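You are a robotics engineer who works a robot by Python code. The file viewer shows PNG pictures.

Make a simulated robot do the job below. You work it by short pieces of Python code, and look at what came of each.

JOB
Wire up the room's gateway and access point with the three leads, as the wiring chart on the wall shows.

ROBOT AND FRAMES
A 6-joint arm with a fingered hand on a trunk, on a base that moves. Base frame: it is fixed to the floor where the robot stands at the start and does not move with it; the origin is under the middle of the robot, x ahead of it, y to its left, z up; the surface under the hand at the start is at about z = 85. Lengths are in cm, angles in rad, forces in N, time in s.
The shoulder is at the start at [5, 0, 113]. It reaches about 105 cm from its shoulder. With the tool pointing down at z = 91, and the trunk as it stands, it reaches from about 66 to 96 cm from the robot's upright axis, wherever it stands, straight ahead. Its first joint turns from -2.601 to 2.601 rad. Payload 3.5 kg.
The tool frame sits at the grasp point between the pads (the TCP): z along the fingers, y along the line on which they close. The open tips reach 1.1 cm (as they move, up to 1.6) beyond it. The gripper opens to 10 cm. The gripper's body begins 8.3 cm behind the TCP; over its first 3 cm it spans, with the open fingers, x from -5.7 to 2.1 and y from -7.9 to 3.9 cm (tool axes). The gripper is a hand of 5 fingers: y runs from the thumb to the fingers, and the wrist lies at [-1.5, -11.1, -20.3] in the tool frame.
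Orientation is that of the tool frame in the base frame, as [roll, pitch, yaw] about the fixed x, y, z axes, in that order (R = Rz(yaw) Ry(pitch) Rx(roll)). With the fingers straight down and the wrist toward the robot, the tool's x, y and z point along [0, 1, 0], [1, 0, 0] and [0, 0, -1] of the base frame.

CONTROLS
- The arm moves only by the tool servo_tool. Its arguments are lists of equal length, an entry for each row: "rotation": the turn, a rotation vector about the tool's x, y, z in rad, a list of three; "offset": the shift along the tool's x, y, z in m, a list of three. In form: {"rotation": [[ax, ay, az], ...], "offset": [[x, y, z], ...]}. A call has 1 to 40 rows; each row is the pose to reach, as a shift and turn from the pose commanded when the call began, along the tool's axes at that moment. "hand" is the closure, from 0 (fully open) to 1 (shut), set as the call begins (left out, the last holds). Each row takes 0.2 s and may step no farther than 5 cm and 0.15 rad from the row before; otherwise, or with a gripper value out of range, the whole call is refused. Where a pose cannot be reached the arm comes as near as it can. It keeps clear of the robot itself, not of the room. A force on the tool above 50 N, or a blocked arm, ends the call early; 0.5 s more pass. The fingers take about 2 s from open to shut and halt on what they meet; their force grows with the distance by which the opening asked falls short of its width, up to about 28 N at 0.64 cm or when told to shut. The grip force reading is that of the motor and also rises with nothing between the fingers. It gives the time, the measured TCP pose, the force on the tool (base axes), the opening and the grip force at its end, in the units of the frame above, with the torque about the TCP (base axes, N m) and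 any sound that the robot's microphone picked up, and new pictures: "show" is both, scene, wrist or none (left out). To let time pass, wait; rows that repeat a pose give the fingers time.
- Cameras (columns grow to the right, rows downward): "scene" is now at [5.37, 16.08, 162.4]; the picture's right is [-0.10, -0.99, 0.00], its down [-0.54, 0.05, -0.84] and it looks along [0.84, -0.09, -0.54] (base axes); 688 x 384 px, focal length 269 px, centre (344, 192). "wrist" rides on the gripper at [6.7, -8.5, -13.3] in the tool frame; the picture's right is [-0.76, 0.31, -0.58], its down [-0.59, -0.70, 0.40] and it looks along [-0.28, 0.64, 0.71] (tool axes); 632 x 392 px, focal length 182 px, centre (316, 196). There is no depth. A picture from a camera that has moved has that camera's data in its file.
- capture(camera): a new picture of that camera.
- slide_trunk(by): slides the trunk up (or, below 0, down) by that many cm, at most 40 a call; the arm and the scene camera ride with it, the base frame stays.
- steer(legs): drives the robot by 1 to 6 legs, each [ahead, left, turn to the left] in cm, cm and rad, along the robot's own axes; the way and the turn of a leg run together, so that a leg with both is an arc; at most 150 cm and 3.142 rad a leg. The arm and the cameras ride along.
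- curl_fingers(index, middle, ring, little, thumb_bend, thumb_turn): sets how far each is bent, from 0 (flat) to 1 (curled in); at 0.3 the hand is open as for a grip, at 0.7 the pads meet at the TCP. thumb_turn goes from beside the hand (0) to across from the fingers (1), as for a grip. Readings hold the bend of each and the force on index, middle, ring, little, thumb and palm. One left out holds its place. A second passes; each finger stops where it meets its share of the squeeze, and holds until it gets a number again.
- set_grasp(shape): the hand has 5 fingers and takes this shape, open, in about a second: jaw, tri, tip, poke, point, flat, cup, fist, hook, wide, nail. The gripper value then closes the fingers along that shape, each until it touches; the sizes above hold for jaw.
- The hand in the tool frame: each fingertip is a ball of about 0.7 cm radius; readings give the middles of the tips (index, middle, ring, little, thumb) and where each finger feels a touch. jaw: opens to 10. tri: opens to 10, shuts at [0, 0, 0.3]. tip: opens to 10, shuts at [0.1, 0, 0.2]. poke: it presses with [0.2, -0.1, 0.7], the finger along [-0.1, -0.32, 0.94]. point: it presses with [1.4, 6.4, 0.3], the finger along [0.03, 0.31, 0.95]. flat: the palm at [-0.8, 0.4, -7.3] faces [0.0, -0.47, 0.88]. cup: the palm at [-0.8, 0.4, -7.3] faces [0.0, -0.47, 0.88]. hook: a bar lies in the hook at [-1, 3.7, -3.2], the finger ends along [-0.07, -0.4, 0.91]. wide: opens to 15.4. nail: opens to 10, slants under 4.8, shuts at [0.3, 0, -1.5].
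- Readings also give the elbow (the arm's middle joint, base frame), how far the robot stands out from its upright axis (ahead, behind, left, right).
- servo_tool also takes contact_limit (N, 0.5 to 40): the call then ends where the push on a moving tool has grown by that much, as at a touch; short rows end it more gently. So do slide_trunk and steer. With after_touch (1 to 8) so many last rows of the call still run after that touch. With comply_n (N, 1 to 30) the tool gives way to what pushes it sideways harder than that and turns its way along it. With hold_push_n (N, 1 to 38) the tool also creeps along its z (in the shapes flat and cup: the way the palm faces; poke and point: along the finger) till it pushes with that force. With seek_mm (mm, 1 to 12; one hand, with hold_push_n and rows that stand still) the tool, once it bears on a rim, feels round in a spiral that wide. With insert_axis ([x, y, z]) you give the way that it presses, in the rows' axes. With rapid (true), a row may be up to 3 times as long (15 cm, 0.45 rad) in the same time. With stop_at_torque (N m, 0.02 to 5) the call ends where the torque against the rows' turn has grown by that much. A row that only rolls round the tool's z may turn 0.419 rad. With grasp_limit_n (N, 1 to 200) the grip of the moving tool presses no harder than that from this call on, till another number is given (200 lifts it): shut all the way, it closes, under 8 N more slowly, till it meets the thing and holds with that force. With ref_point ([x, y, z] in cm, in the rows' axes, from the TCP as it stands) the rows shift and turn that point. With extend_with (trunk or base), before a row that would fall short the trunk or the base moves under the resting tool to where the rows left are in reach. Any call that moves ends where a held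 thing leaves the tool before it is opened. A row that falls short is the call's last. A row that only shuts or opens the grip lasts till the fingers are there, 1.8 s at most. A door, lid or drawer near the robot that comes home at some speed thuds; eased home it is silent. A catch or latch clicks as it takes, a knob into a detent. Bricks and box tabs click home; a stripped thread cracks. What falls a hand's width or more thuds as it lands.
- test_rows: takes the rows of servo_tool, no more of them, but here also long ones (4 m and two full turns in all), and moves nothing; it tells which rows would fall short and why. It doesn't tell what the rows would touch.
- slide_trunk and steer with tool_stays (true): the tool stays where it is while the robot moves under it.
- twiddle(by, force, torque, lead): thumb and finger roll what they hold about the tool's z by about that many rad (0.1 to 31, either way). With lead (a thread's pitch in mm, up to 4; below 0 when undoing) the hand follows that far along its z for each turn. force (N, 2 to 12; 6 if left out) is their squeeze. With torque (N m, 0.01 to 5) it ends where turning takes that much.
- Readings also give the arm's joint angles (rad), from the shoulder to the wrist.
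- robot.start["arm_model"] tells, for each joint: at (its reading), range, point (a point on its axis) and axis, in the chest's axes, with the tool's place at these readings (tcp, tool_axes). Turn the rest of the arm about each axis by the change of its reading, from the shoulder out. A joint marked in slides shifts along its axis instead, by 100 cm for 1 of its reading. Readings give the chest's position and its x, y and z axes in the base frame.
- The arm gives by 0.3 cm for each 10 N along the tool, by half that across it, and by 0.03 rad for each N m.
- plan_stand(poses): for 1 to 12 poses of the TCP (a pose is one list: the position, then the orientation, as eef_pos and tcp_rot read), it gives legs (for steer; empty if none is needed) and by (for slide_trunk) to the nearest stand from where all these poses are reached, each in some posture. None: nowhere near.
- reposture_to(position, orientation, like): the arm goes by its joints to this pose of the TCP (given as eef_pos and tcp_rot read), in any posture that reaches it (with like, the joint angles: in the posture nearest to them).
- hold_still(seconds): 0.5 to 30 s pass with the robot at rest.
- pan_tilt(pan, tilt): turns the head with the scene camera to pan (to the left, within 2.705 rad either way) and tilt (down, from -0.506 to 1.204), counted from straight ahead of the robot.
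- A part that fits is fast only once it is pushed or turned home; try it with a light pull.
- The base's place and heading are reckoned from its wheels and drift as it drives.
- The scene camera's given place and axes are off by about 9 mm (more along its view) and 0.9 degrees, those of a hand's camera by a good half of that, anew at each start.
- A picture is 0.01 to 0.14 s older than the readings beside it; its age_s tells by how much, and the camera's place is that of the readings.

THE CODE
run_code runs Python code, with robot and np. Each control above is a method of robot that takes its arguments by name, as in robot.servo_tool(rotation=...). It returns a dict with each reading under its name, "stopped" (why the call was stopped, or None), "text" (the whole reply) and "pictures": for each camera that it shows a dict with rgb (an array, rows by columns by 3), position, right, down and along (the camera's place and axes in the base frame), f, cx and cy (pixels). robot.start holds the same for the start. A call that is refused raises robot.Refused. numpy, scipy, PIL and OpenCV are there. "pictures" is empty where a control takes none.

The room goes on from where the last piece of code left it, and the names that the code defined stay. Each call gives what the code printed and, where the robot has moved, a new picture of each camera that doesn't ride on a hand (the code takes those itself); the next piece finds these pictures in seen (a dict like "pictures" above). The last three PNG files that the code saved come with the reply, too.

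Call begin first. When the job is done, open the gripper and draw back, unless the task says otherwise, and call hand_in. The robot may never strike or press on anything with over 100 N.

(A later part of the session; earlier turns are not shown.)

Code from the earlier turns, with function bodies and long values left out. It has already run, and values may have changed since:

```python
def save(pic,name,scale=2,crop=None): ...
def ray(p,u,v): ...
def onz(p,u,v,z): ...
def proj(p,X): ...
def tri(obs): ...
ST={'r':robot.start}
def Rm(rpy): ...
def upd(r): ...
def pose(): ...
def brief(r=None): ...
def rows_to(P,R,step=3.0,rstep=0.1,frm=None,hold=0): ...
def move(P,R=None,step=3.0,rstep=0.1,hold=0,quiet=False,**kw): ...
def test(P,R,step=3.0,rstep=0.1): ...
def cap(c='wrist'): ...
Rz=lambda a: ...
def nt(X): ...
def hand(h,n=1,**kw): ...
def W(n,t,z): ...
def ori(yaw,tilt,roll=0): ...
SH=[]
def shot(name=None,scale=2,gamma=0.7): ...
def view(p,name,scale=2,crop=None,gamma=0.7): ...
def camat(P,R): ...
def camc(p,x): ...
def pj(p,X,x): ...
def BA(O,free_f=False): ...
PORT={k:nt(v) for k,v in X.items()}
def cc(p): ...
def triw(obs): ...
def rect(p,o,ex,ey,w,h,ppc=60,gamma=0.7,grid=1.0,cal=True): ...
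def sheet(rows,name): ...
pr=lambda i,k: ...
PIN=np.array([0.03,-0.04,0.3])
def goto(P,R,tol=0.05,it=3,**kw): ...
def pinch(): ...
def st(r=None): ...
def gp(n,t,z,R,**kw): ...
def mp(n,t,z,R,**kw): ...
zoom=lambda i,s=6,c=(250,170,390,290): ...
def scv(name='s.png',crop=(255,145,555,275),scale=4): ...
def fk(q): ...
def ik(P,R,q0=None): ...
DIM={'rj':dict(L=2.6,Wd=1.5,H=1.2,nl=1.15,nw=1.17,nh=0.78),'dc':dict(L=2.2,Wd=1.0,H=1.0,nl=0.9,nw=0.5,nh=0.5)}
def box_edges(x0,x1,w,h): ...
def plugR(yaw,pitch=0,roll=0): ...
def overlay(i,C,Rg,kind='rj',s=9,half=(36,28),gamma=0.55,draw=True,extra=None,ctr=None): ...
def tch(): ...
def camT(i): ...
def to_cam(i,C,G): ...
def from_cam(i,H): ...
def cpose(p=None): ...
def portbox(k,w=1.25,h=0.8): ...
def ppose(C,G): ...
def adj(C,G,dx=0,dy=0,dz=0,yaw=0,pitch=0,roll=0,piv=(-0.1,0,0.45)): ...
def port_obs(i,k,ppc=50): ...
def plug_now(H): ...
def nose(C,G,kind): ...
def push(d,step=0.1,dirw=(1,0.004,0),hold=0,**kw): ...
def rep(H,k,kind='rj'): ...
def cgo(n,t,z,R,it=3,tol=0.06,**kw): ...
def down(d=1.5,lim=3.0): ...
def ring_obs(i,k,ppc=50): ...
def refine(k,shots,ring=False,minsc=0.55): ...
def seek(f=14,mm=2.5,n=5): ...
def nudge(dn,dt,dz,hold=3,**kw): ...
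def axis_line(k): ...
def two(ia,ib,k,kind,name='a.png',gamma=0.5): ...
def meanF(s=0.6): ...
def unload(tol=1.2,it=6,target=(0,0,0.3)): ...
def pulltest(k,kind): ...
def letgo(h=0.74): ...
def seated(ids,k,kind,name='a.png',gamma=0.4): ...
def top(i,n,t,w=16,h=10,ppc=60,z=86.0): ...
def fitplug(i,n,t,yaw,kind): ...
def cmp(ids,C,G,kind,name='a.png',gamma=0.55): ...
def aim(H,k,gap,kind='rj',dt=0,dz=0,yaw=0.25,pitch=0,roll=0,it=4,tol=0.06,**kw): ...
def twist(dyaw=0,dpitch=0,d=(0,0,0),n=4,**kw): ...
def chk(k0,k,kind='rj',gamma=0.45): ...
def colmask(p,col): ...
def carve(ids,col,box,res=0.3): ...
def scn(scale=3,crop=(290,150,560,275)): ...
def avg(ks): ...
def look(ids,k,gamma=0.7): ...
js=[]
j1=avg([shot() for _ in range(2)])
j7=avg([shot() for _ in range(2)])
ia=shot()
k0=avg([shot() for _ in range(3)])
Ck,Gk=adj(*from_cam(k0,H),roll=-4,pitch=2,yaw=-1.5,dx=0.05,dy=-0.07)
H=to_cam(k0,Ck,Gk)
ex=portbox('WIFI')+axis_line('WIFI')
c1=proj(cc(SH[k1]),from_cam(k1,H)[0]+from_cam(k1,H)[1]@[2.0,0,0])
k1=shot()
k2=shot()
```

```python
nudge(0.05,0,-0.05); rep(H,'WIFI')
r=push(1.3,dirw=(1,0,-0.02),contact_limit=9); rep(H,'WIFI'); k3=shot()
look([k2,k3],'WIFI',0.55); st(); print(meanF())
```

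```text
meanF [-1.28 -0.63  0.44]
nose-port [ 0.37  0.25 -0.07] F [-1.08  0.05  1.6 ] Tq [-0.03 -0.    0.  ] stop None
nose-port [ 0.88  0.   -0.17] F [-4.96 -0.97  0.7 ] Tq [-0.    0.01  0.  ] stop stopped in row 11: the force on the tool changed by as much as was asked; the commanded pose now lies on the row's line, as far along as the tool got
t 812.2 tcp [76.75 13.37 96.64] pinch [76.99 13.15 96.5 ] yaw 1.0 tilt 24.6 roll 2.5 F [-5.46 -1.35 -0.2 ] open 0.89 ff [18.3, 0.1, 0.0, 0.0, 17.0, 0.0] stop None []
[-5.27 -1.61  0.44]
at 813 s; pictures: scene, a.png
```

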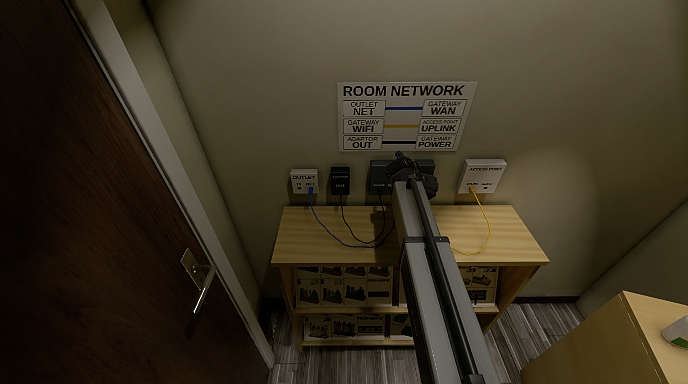

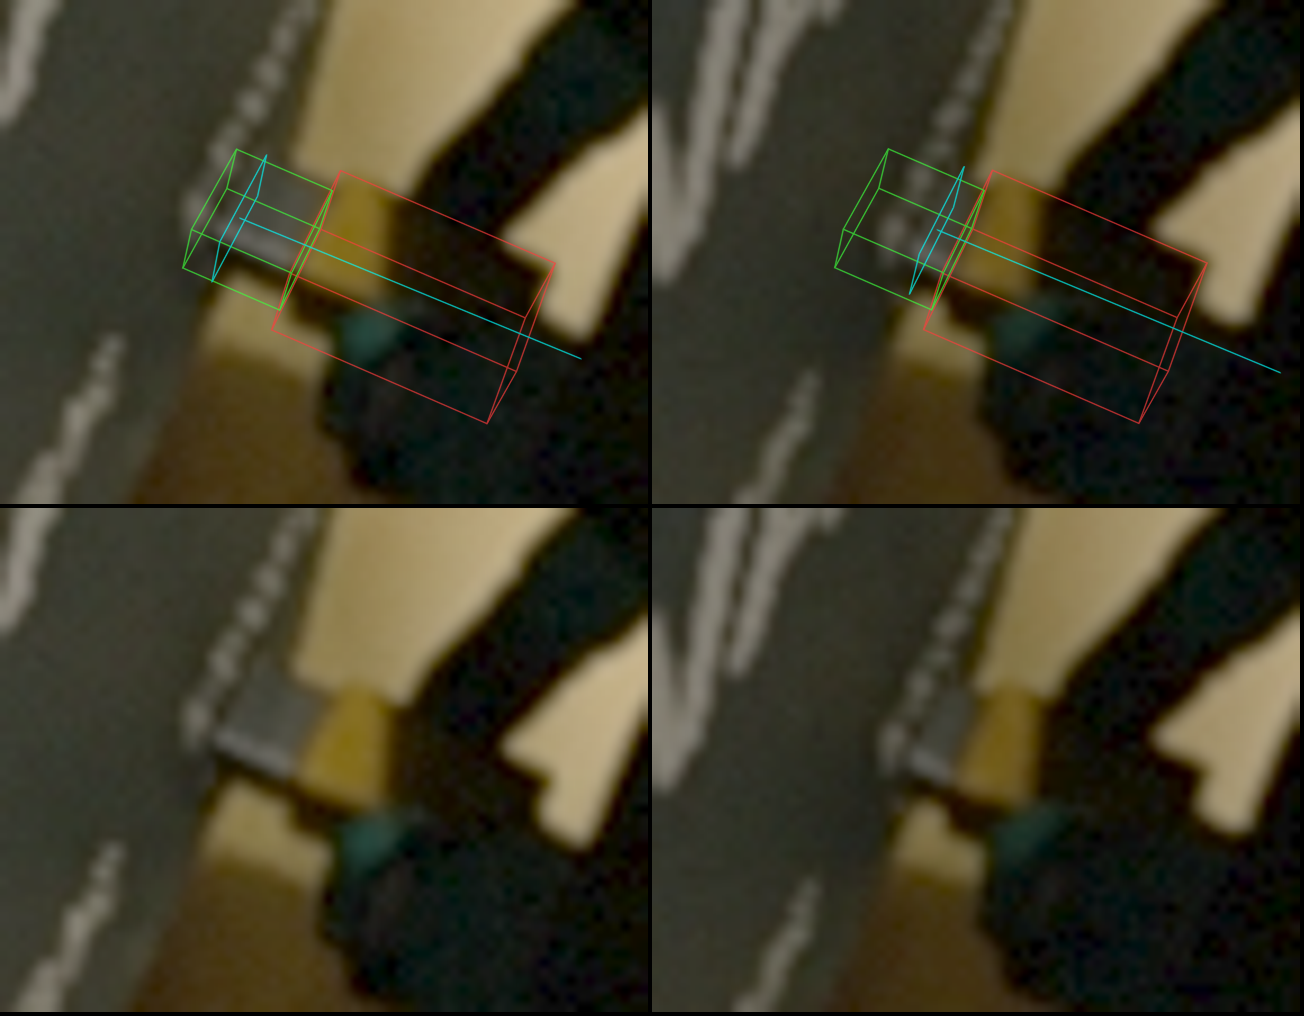

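```python
r=push(1.2,dirw=(1,-0.01,-0.03),contact_limit=13); rep(H,'WIFI'); k4=shot()
look([k3,k4],'WIFI',0.55); st(); print(meanF())
```

```text
nose-port [ 1.41  0.02 -0.13] F [-5.18 -0.31  0.4 ] Tq [-0.04  0.03 -0.07] stop stopped in row 12: the force on the tool changed by as much as was asked; the commanded pose now lies on the row's line, as far along as the tool got
  >> heard: snap
t 816.3 tcp [77.41 13.35 96.55] pinch [77.54 13.12 96.3 ] yaw 1.1 tilt 24.6 roll 2.7 F [-3.22 -0.48  2.9 ] open 1.12 ff [19.8, 0.0, 0.0, 0.1, 18.9, 0.1] stop None []
[-4.21 -1.03  2.69]
at 817 s; pictures: scene, a.png
```

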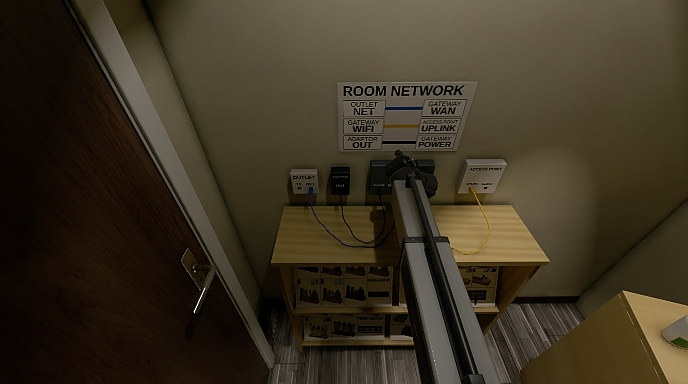

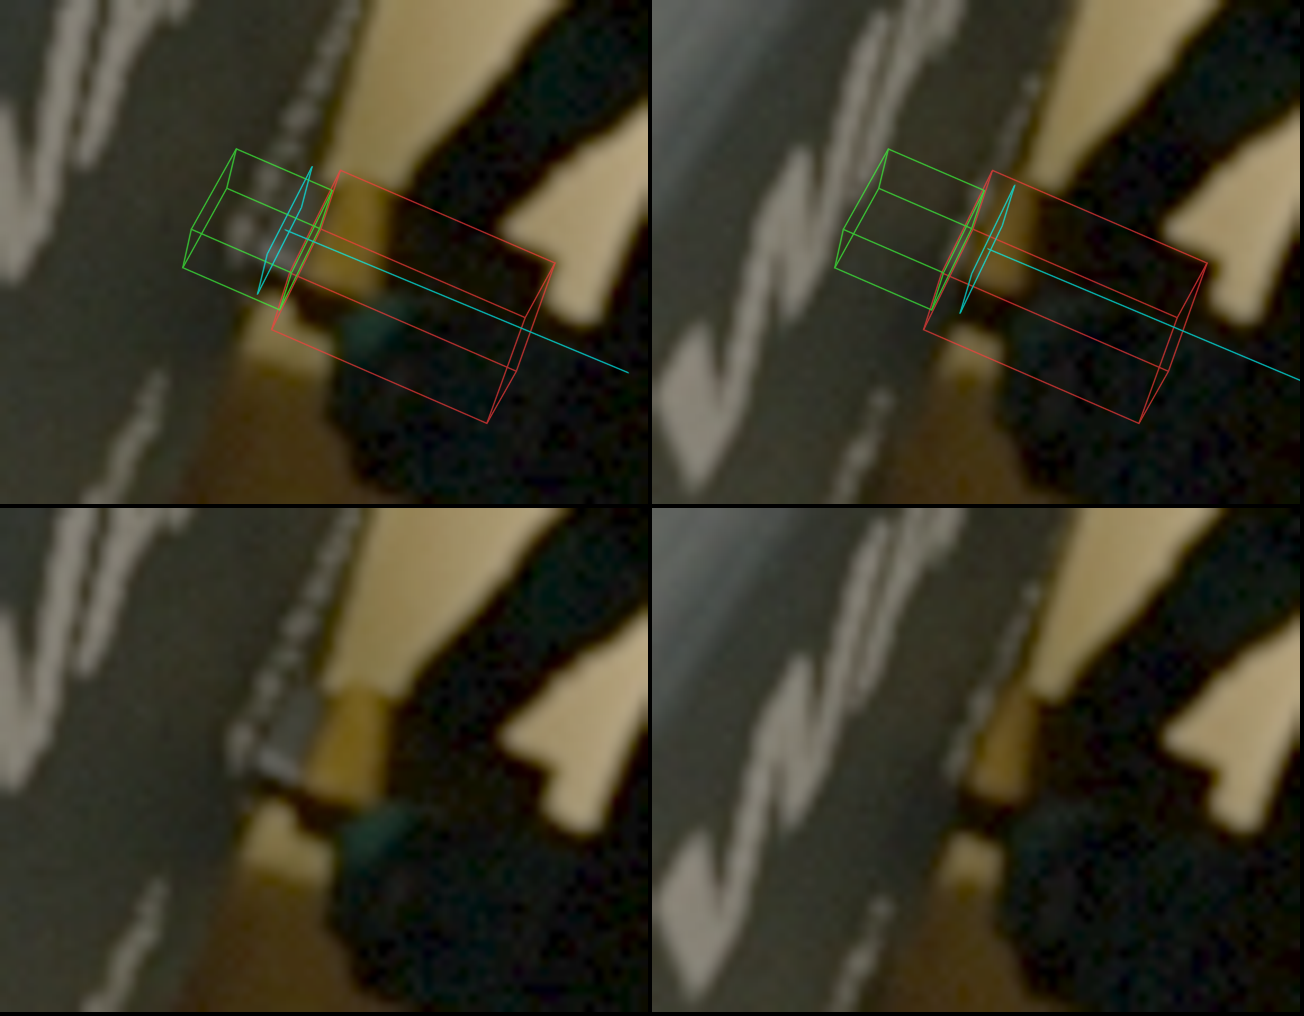

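```python
pulltest('WIFI','rj'); k5=shot()
hand(0.72,3); k6=shot(); letgo(0.72); k7=shot('w.png')
seated([k5,k6,k7],'WIFI','rj',gamma=0.5)
```

```text
unloaded [ 0.95 -0.45  0.27]
nose-port [ 1.37 -0.16  0.  ] F [ 0.52 -0.88  0.3 ] Tq [ 0.03  0.02 -0.01] stop None
pull [2.29 0.77 0.97]
nose-port [ 1.26 -0.22 -0.13] F [ 0.89 -0.12 -0.5 ] Tq [ 0.08 -0.01 -0.02] stop None
nose-port [ 1.58 -0.09  0.01] F [-7.47  0.18  1.5 ] Tq [ 0.    0.02 -0.01] stop None
unloaded [-1.4  -1.04 -0.03]
t 838.6 tcp [77.54 13.25 96.66] pinch [77.72 13.33 96.37] yaw 1.3 tilt 24.5 roll 2.6 F [-0.18 -0.7  -0.1 ] open 2.64 ff [0.0, 0.0, 0.0, 0.0, 0.1, 0.0] stop None []
t 840.0 tcp [76.65 13.4  99.06] pinch [76.83 13.49 98.77] yaw 1.3 tilt 24.5 roll 2.6 F [-0.32  0.31 -0.5 ] open 2.64 ff [0.0, 0.1, 0.0, 0.0, 0.0, 0.1] stop None []
t 841.3 tcp [ 72.54  13.15 102.66] pinch [ 72.72  13.24 102.37] yaw 1.4 tilt 24.5 roll 2.6 F [ 1.45  0.39 -0.2 ] open 2.64 ff [0.1, 0.1, 0.0, 0.0, 0.0, 0.1] stop None []
at 842 s; pictures: scene, w.png, a.png
```

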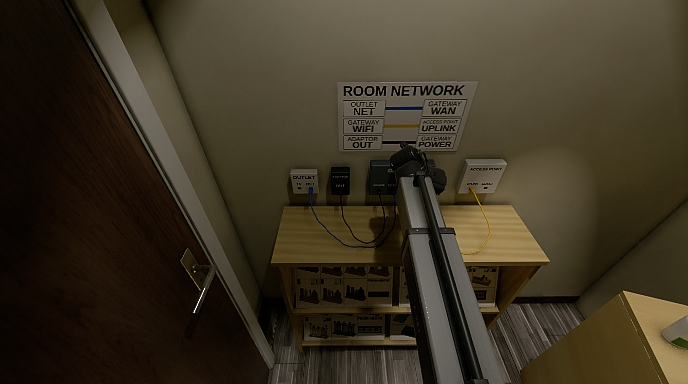

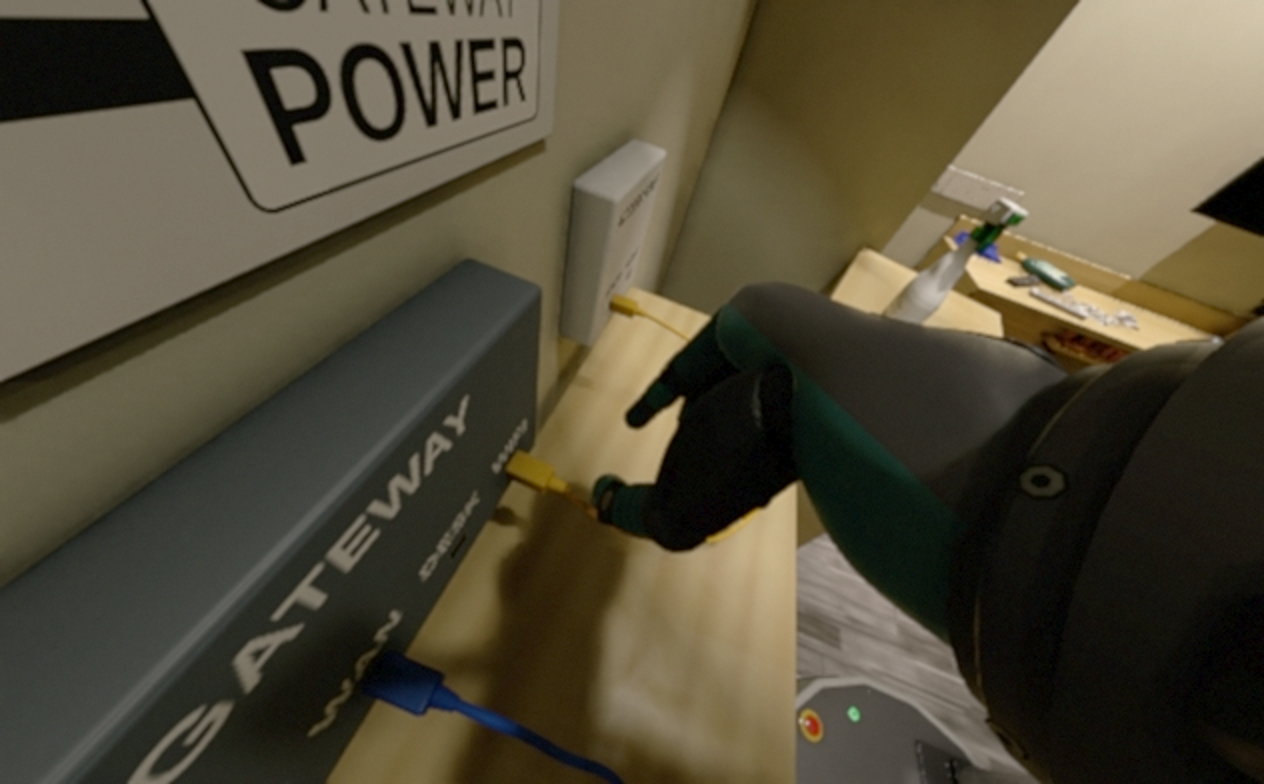

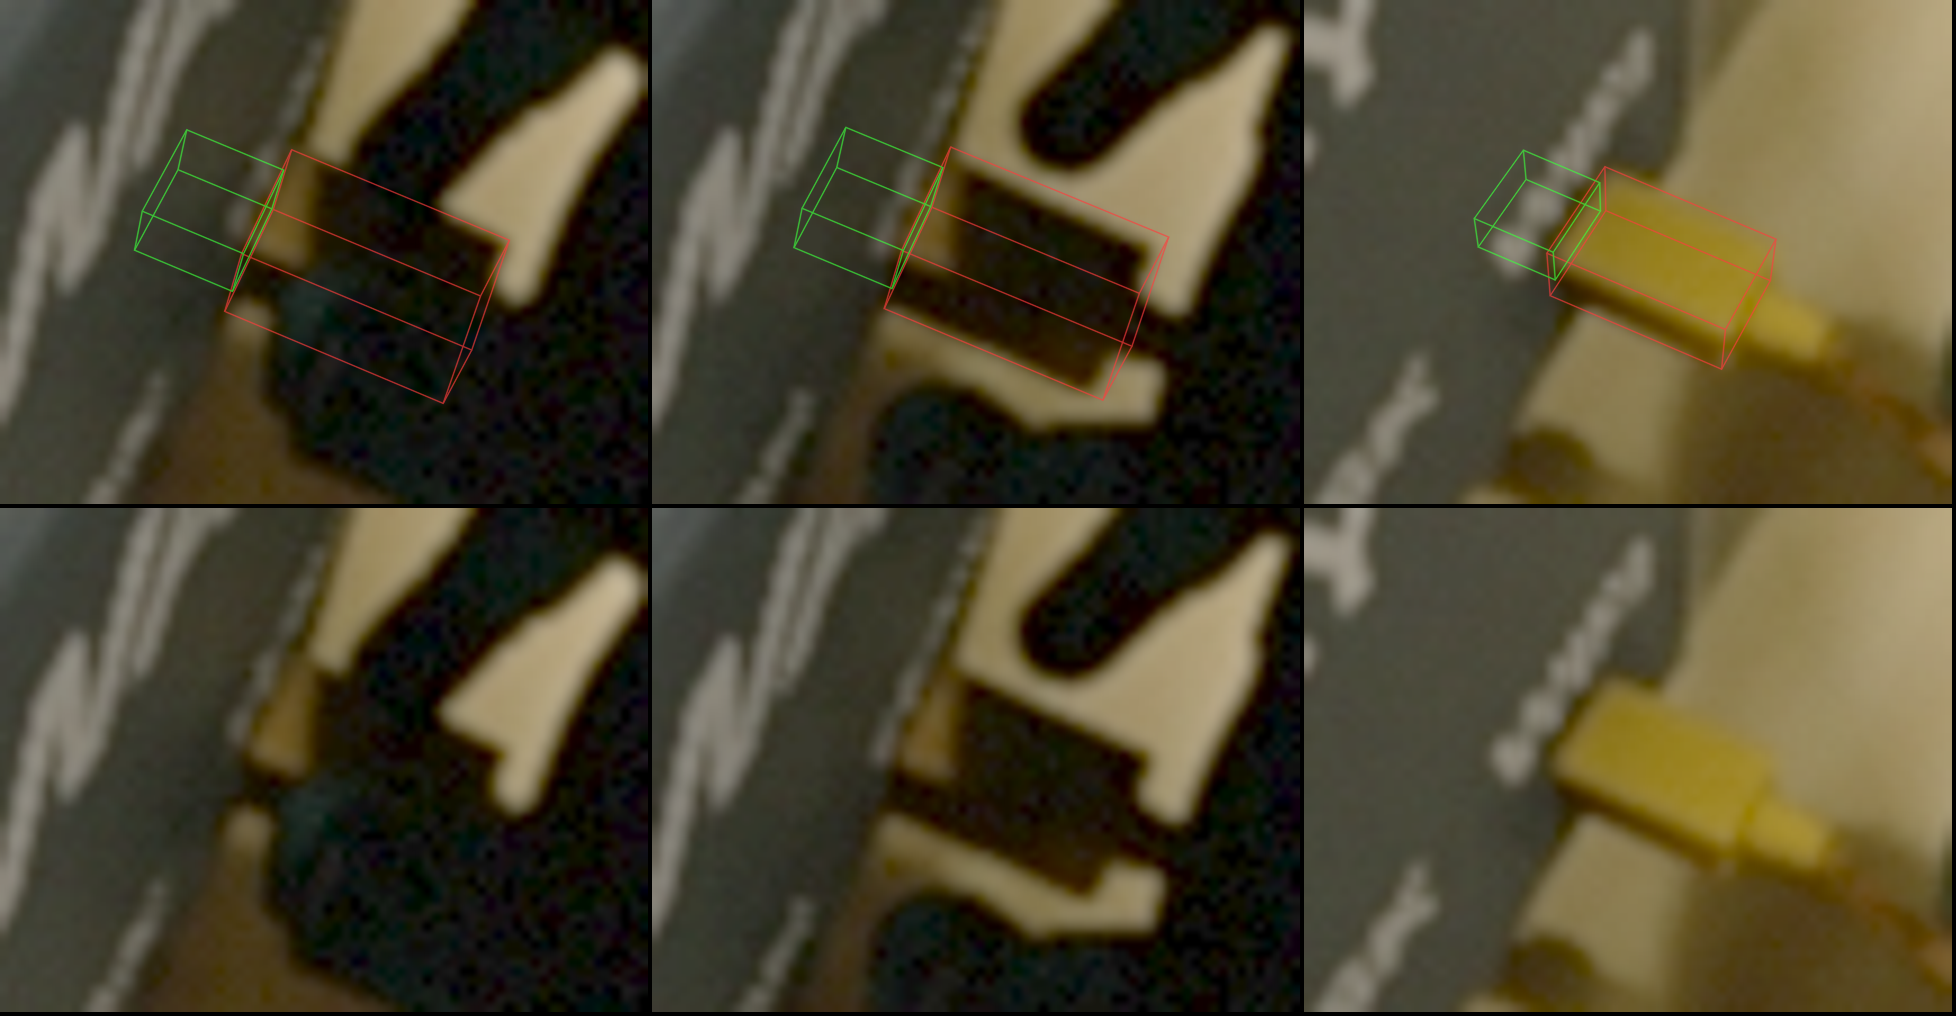

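```python
R=ori(0,25)
wp=[(72,24,104),(72,38,104),(72,50,104)]
for (n,t,z) in wp:
    P=W(n,t,z)-R@PIN; q,ok=ik(P,R); P1,R1=fk(q); print(ok,np.round(q,2),np.round(np.linalg.norm(P1-P),2))
fs=[]
for (n,t,z) in wp:
    mp(n,t,z,R,step=1.5,contact_limit=5); fs.append(avg([shot() for _ in range(3)]))
    if ST['r']['stopped']: break
def sv(i,k,kind,g,draw=True):
    d=DIM[kind]; Cs=W(*(PORT[k]-[d['L']/2,0,0])); return overlay(i,Cs,plugR(0.25),kind,gamma=g,draw=draw,s=7,half=(34,26))
L_=[(fs[0],'WAN','rj',0.45),(fs[0],'POWER','dc',0.35),(fs[1],'OUT','dc',0.35),(fs[2],'NET','rj',0.5)]
sheet([[sv(*a) for a in L_],[sv(*a,draw=False) for a in L_]],'a.png')
view(SH[fs[1]],'w.png',2,gamma=0.5)
```

```text
True [-0.19  1.72  0.    0.14 -0.72 -1.46  1.89] 0.0
True [-0.4   1.71  0.    0.18 -0.76 -1.59  2.05] 0.0
True [-0.55  1.7   0.    0.24 -0.77 -1.69  2.17] 0.0
t 847.2 tcp [ 71.76  23.75 104.31] pinch [ 71.95  23.84 104.02] yaw 0.1 tilt 24.8 roll 0.1 F [-0.7  0.5  0.6] open 2.64 ff [0.0, 0.1, 0.1, 0.1, 0.1, 0.1] stop None []
t 854.8 tcp [ 71.89  37.93 104.26] pinch [ 72.08  38.03 103.97] yaw 0.1 tilt 25.3 roll 0.2 F [-0.54  0.34  0.1 ] open 2.64 ff [0.0, 0.0, 0.0, 0.0, 0.0, 0.0] stop None []
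t 861.7 tcp [ 71.9   50.06 104.49] pinch [ 72.09  50.16 104.2 ] yaw 0.0 tilt 24.9 roll -0.3 F [ 0.09  0.35 -1.1 ] open 2.64 ff [0.1, 0.0, 0.1, 0.0, 0.0, 0.1] stop None []
at 863 s; pictures: scene, a.png, w.png
```

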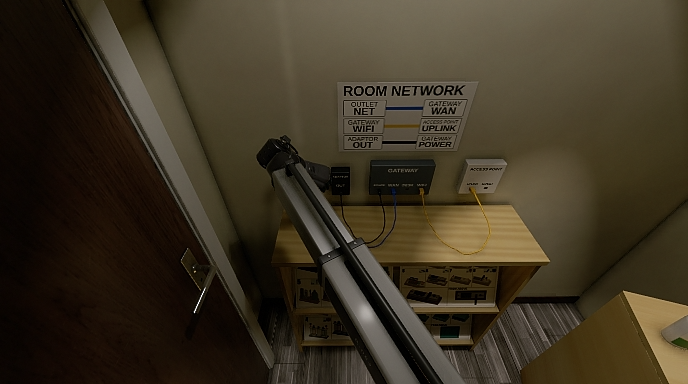

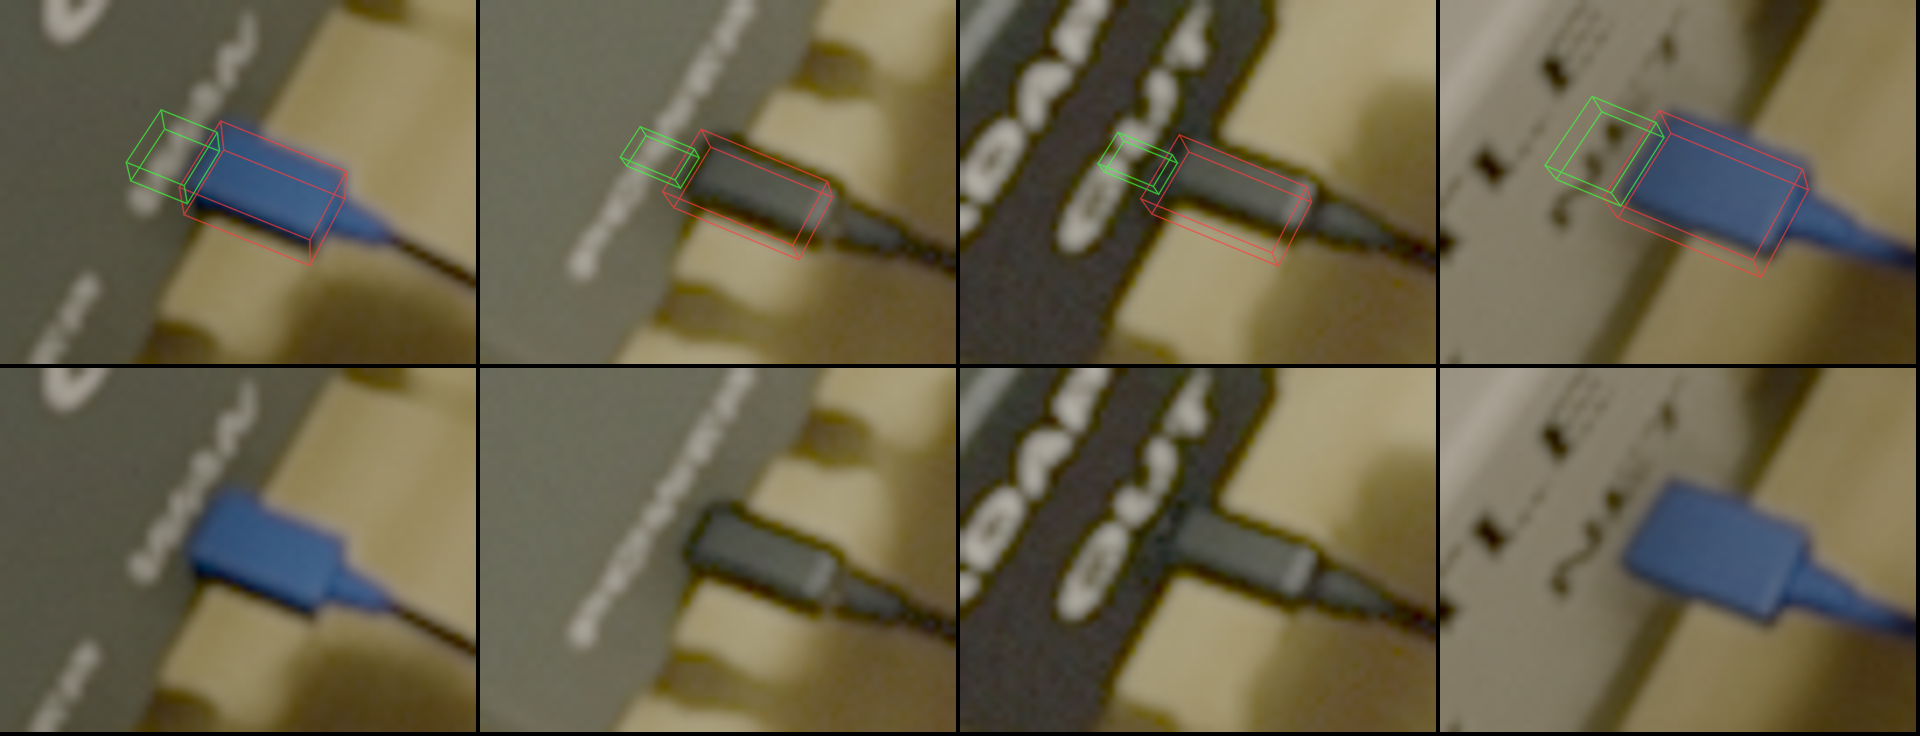

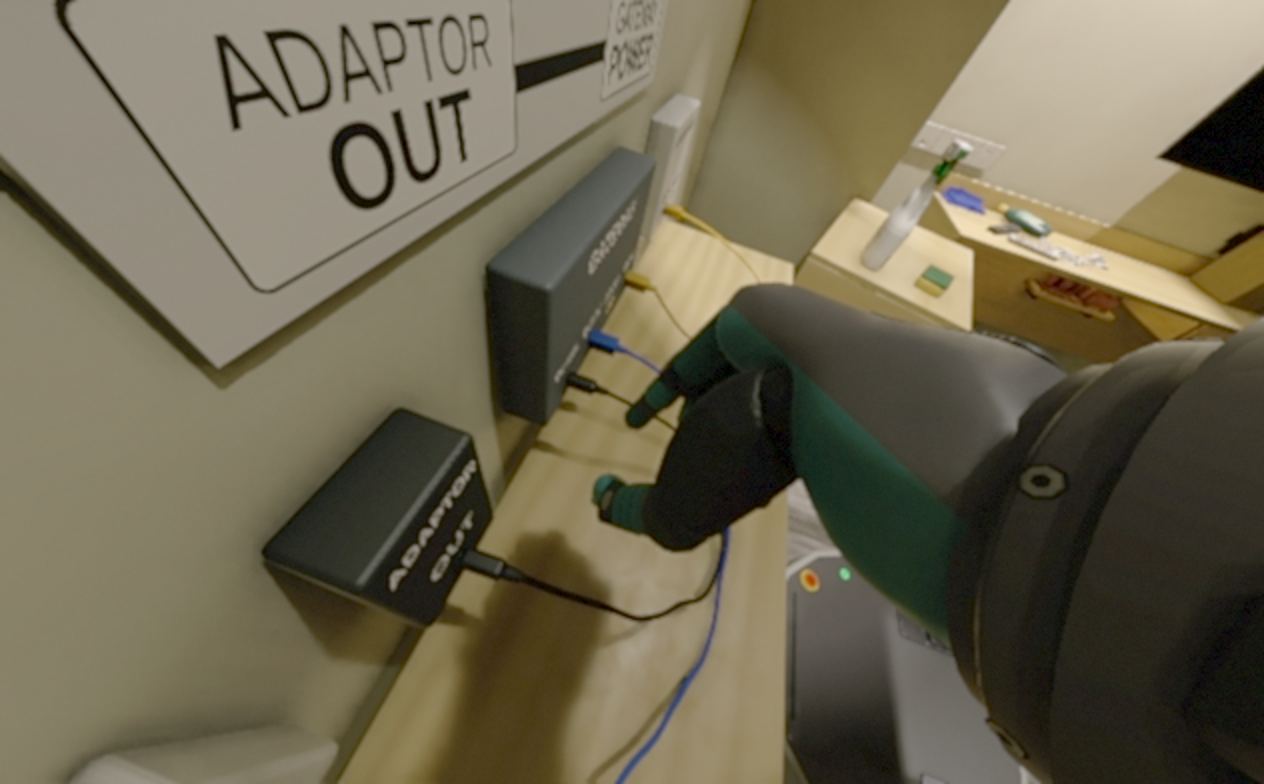

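```python
wp=[(66,42,112,0),(63,10,114,0),(52,-20,116,-20)]
for (n,t,z,y) in wp:
    R=ori(y,25); P=W(n,t,z)-R@PIN; q,ok=ik(P,R); P1,R1=fk(q); print(ok,np.round(q,2),np.round(np.linalg.norm(P1-P),2))
for j,(n,t,z,y) in enumerate(wp):
    mp(n,t,z,ori(y,25),step=2.0,rstep=0.06)
    if ST['r']['stopped']: break
    if j==0: hand(0.0,4)
upd(robot.hold_still(seconds=3)); st()
s=cap('scene'); view(s,'s.png',5,(270,70,550,280),0.7)
```

```text
True [-0.49  1.84  0.    0.16 -0.78 -1.75  2.03] 0.0
True [ 0.05  1.92  0.    0.07 -0.62 -1.47  1.58] 0.0
True [ 0.59  1.94  0.    0.1  -0.54 -1.39  1.42] 0.0
t 865.0 tcp [ 65.84  41.97 112.13] pinch [ 66.03  42.06 111.84] yaw -0.2 tilt 25.0 roll 0.2 F [-0.32  0.31  0.6 ] open 2.64 ff [0.0, 0.0, 0.0, 0.0, 0.0, 0.0] stop None []
t 871.1 tcp [ 62.94   9.99 114.21] pinch [ 63.01  10.12 114.07] yaw 0.0 tilt 25.1 roll -0.1 F [-0.64  0.63  0.2 ] open 9.99 ff [0.0, 0.0, 0.0, 0.0, 0.1, 0.0] stop None []
t 875.4 tcp [ 51.6  -19.87 116.17] pinch [ 51.71 -19.77 116.03] yaw -20.0 tilt 25.2 roll -0.3 F [ 0.35 -0.41 -0.6 ] open 9.99 ff [0.0, 0.0, 0.1, 0.0, 0.0, 0.0] stop None []
t 878.4 tcp [ 51.6  -19.87 116.17] pinch [ 51.71 -19.77 116.03] yaw -20.0 tilt 25.2 roll -0.3 F [ 0.03 -0.09  0.6 ] open 9.99 ff [0.0, 0.0, 0.1, 0.0, 0.0, 0.0] stop None []
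at 878 s; pictures: scene, s.png
```

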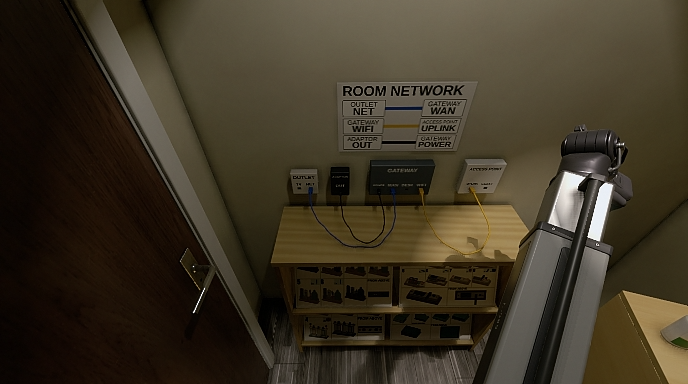

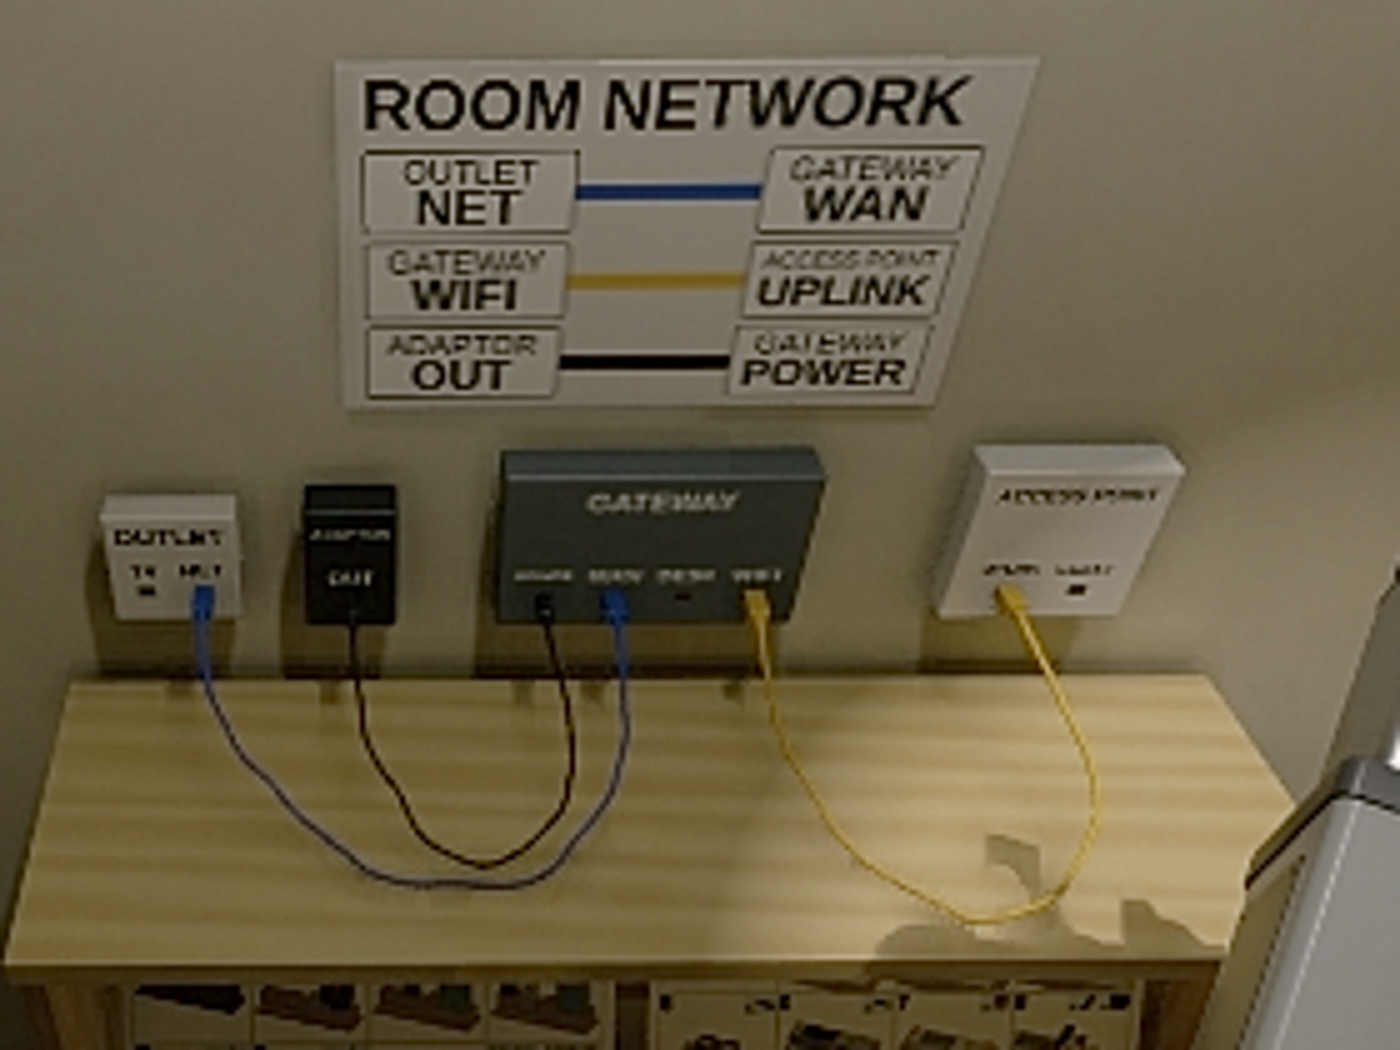

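Request:
hand_in()

```text
Handed in.
```

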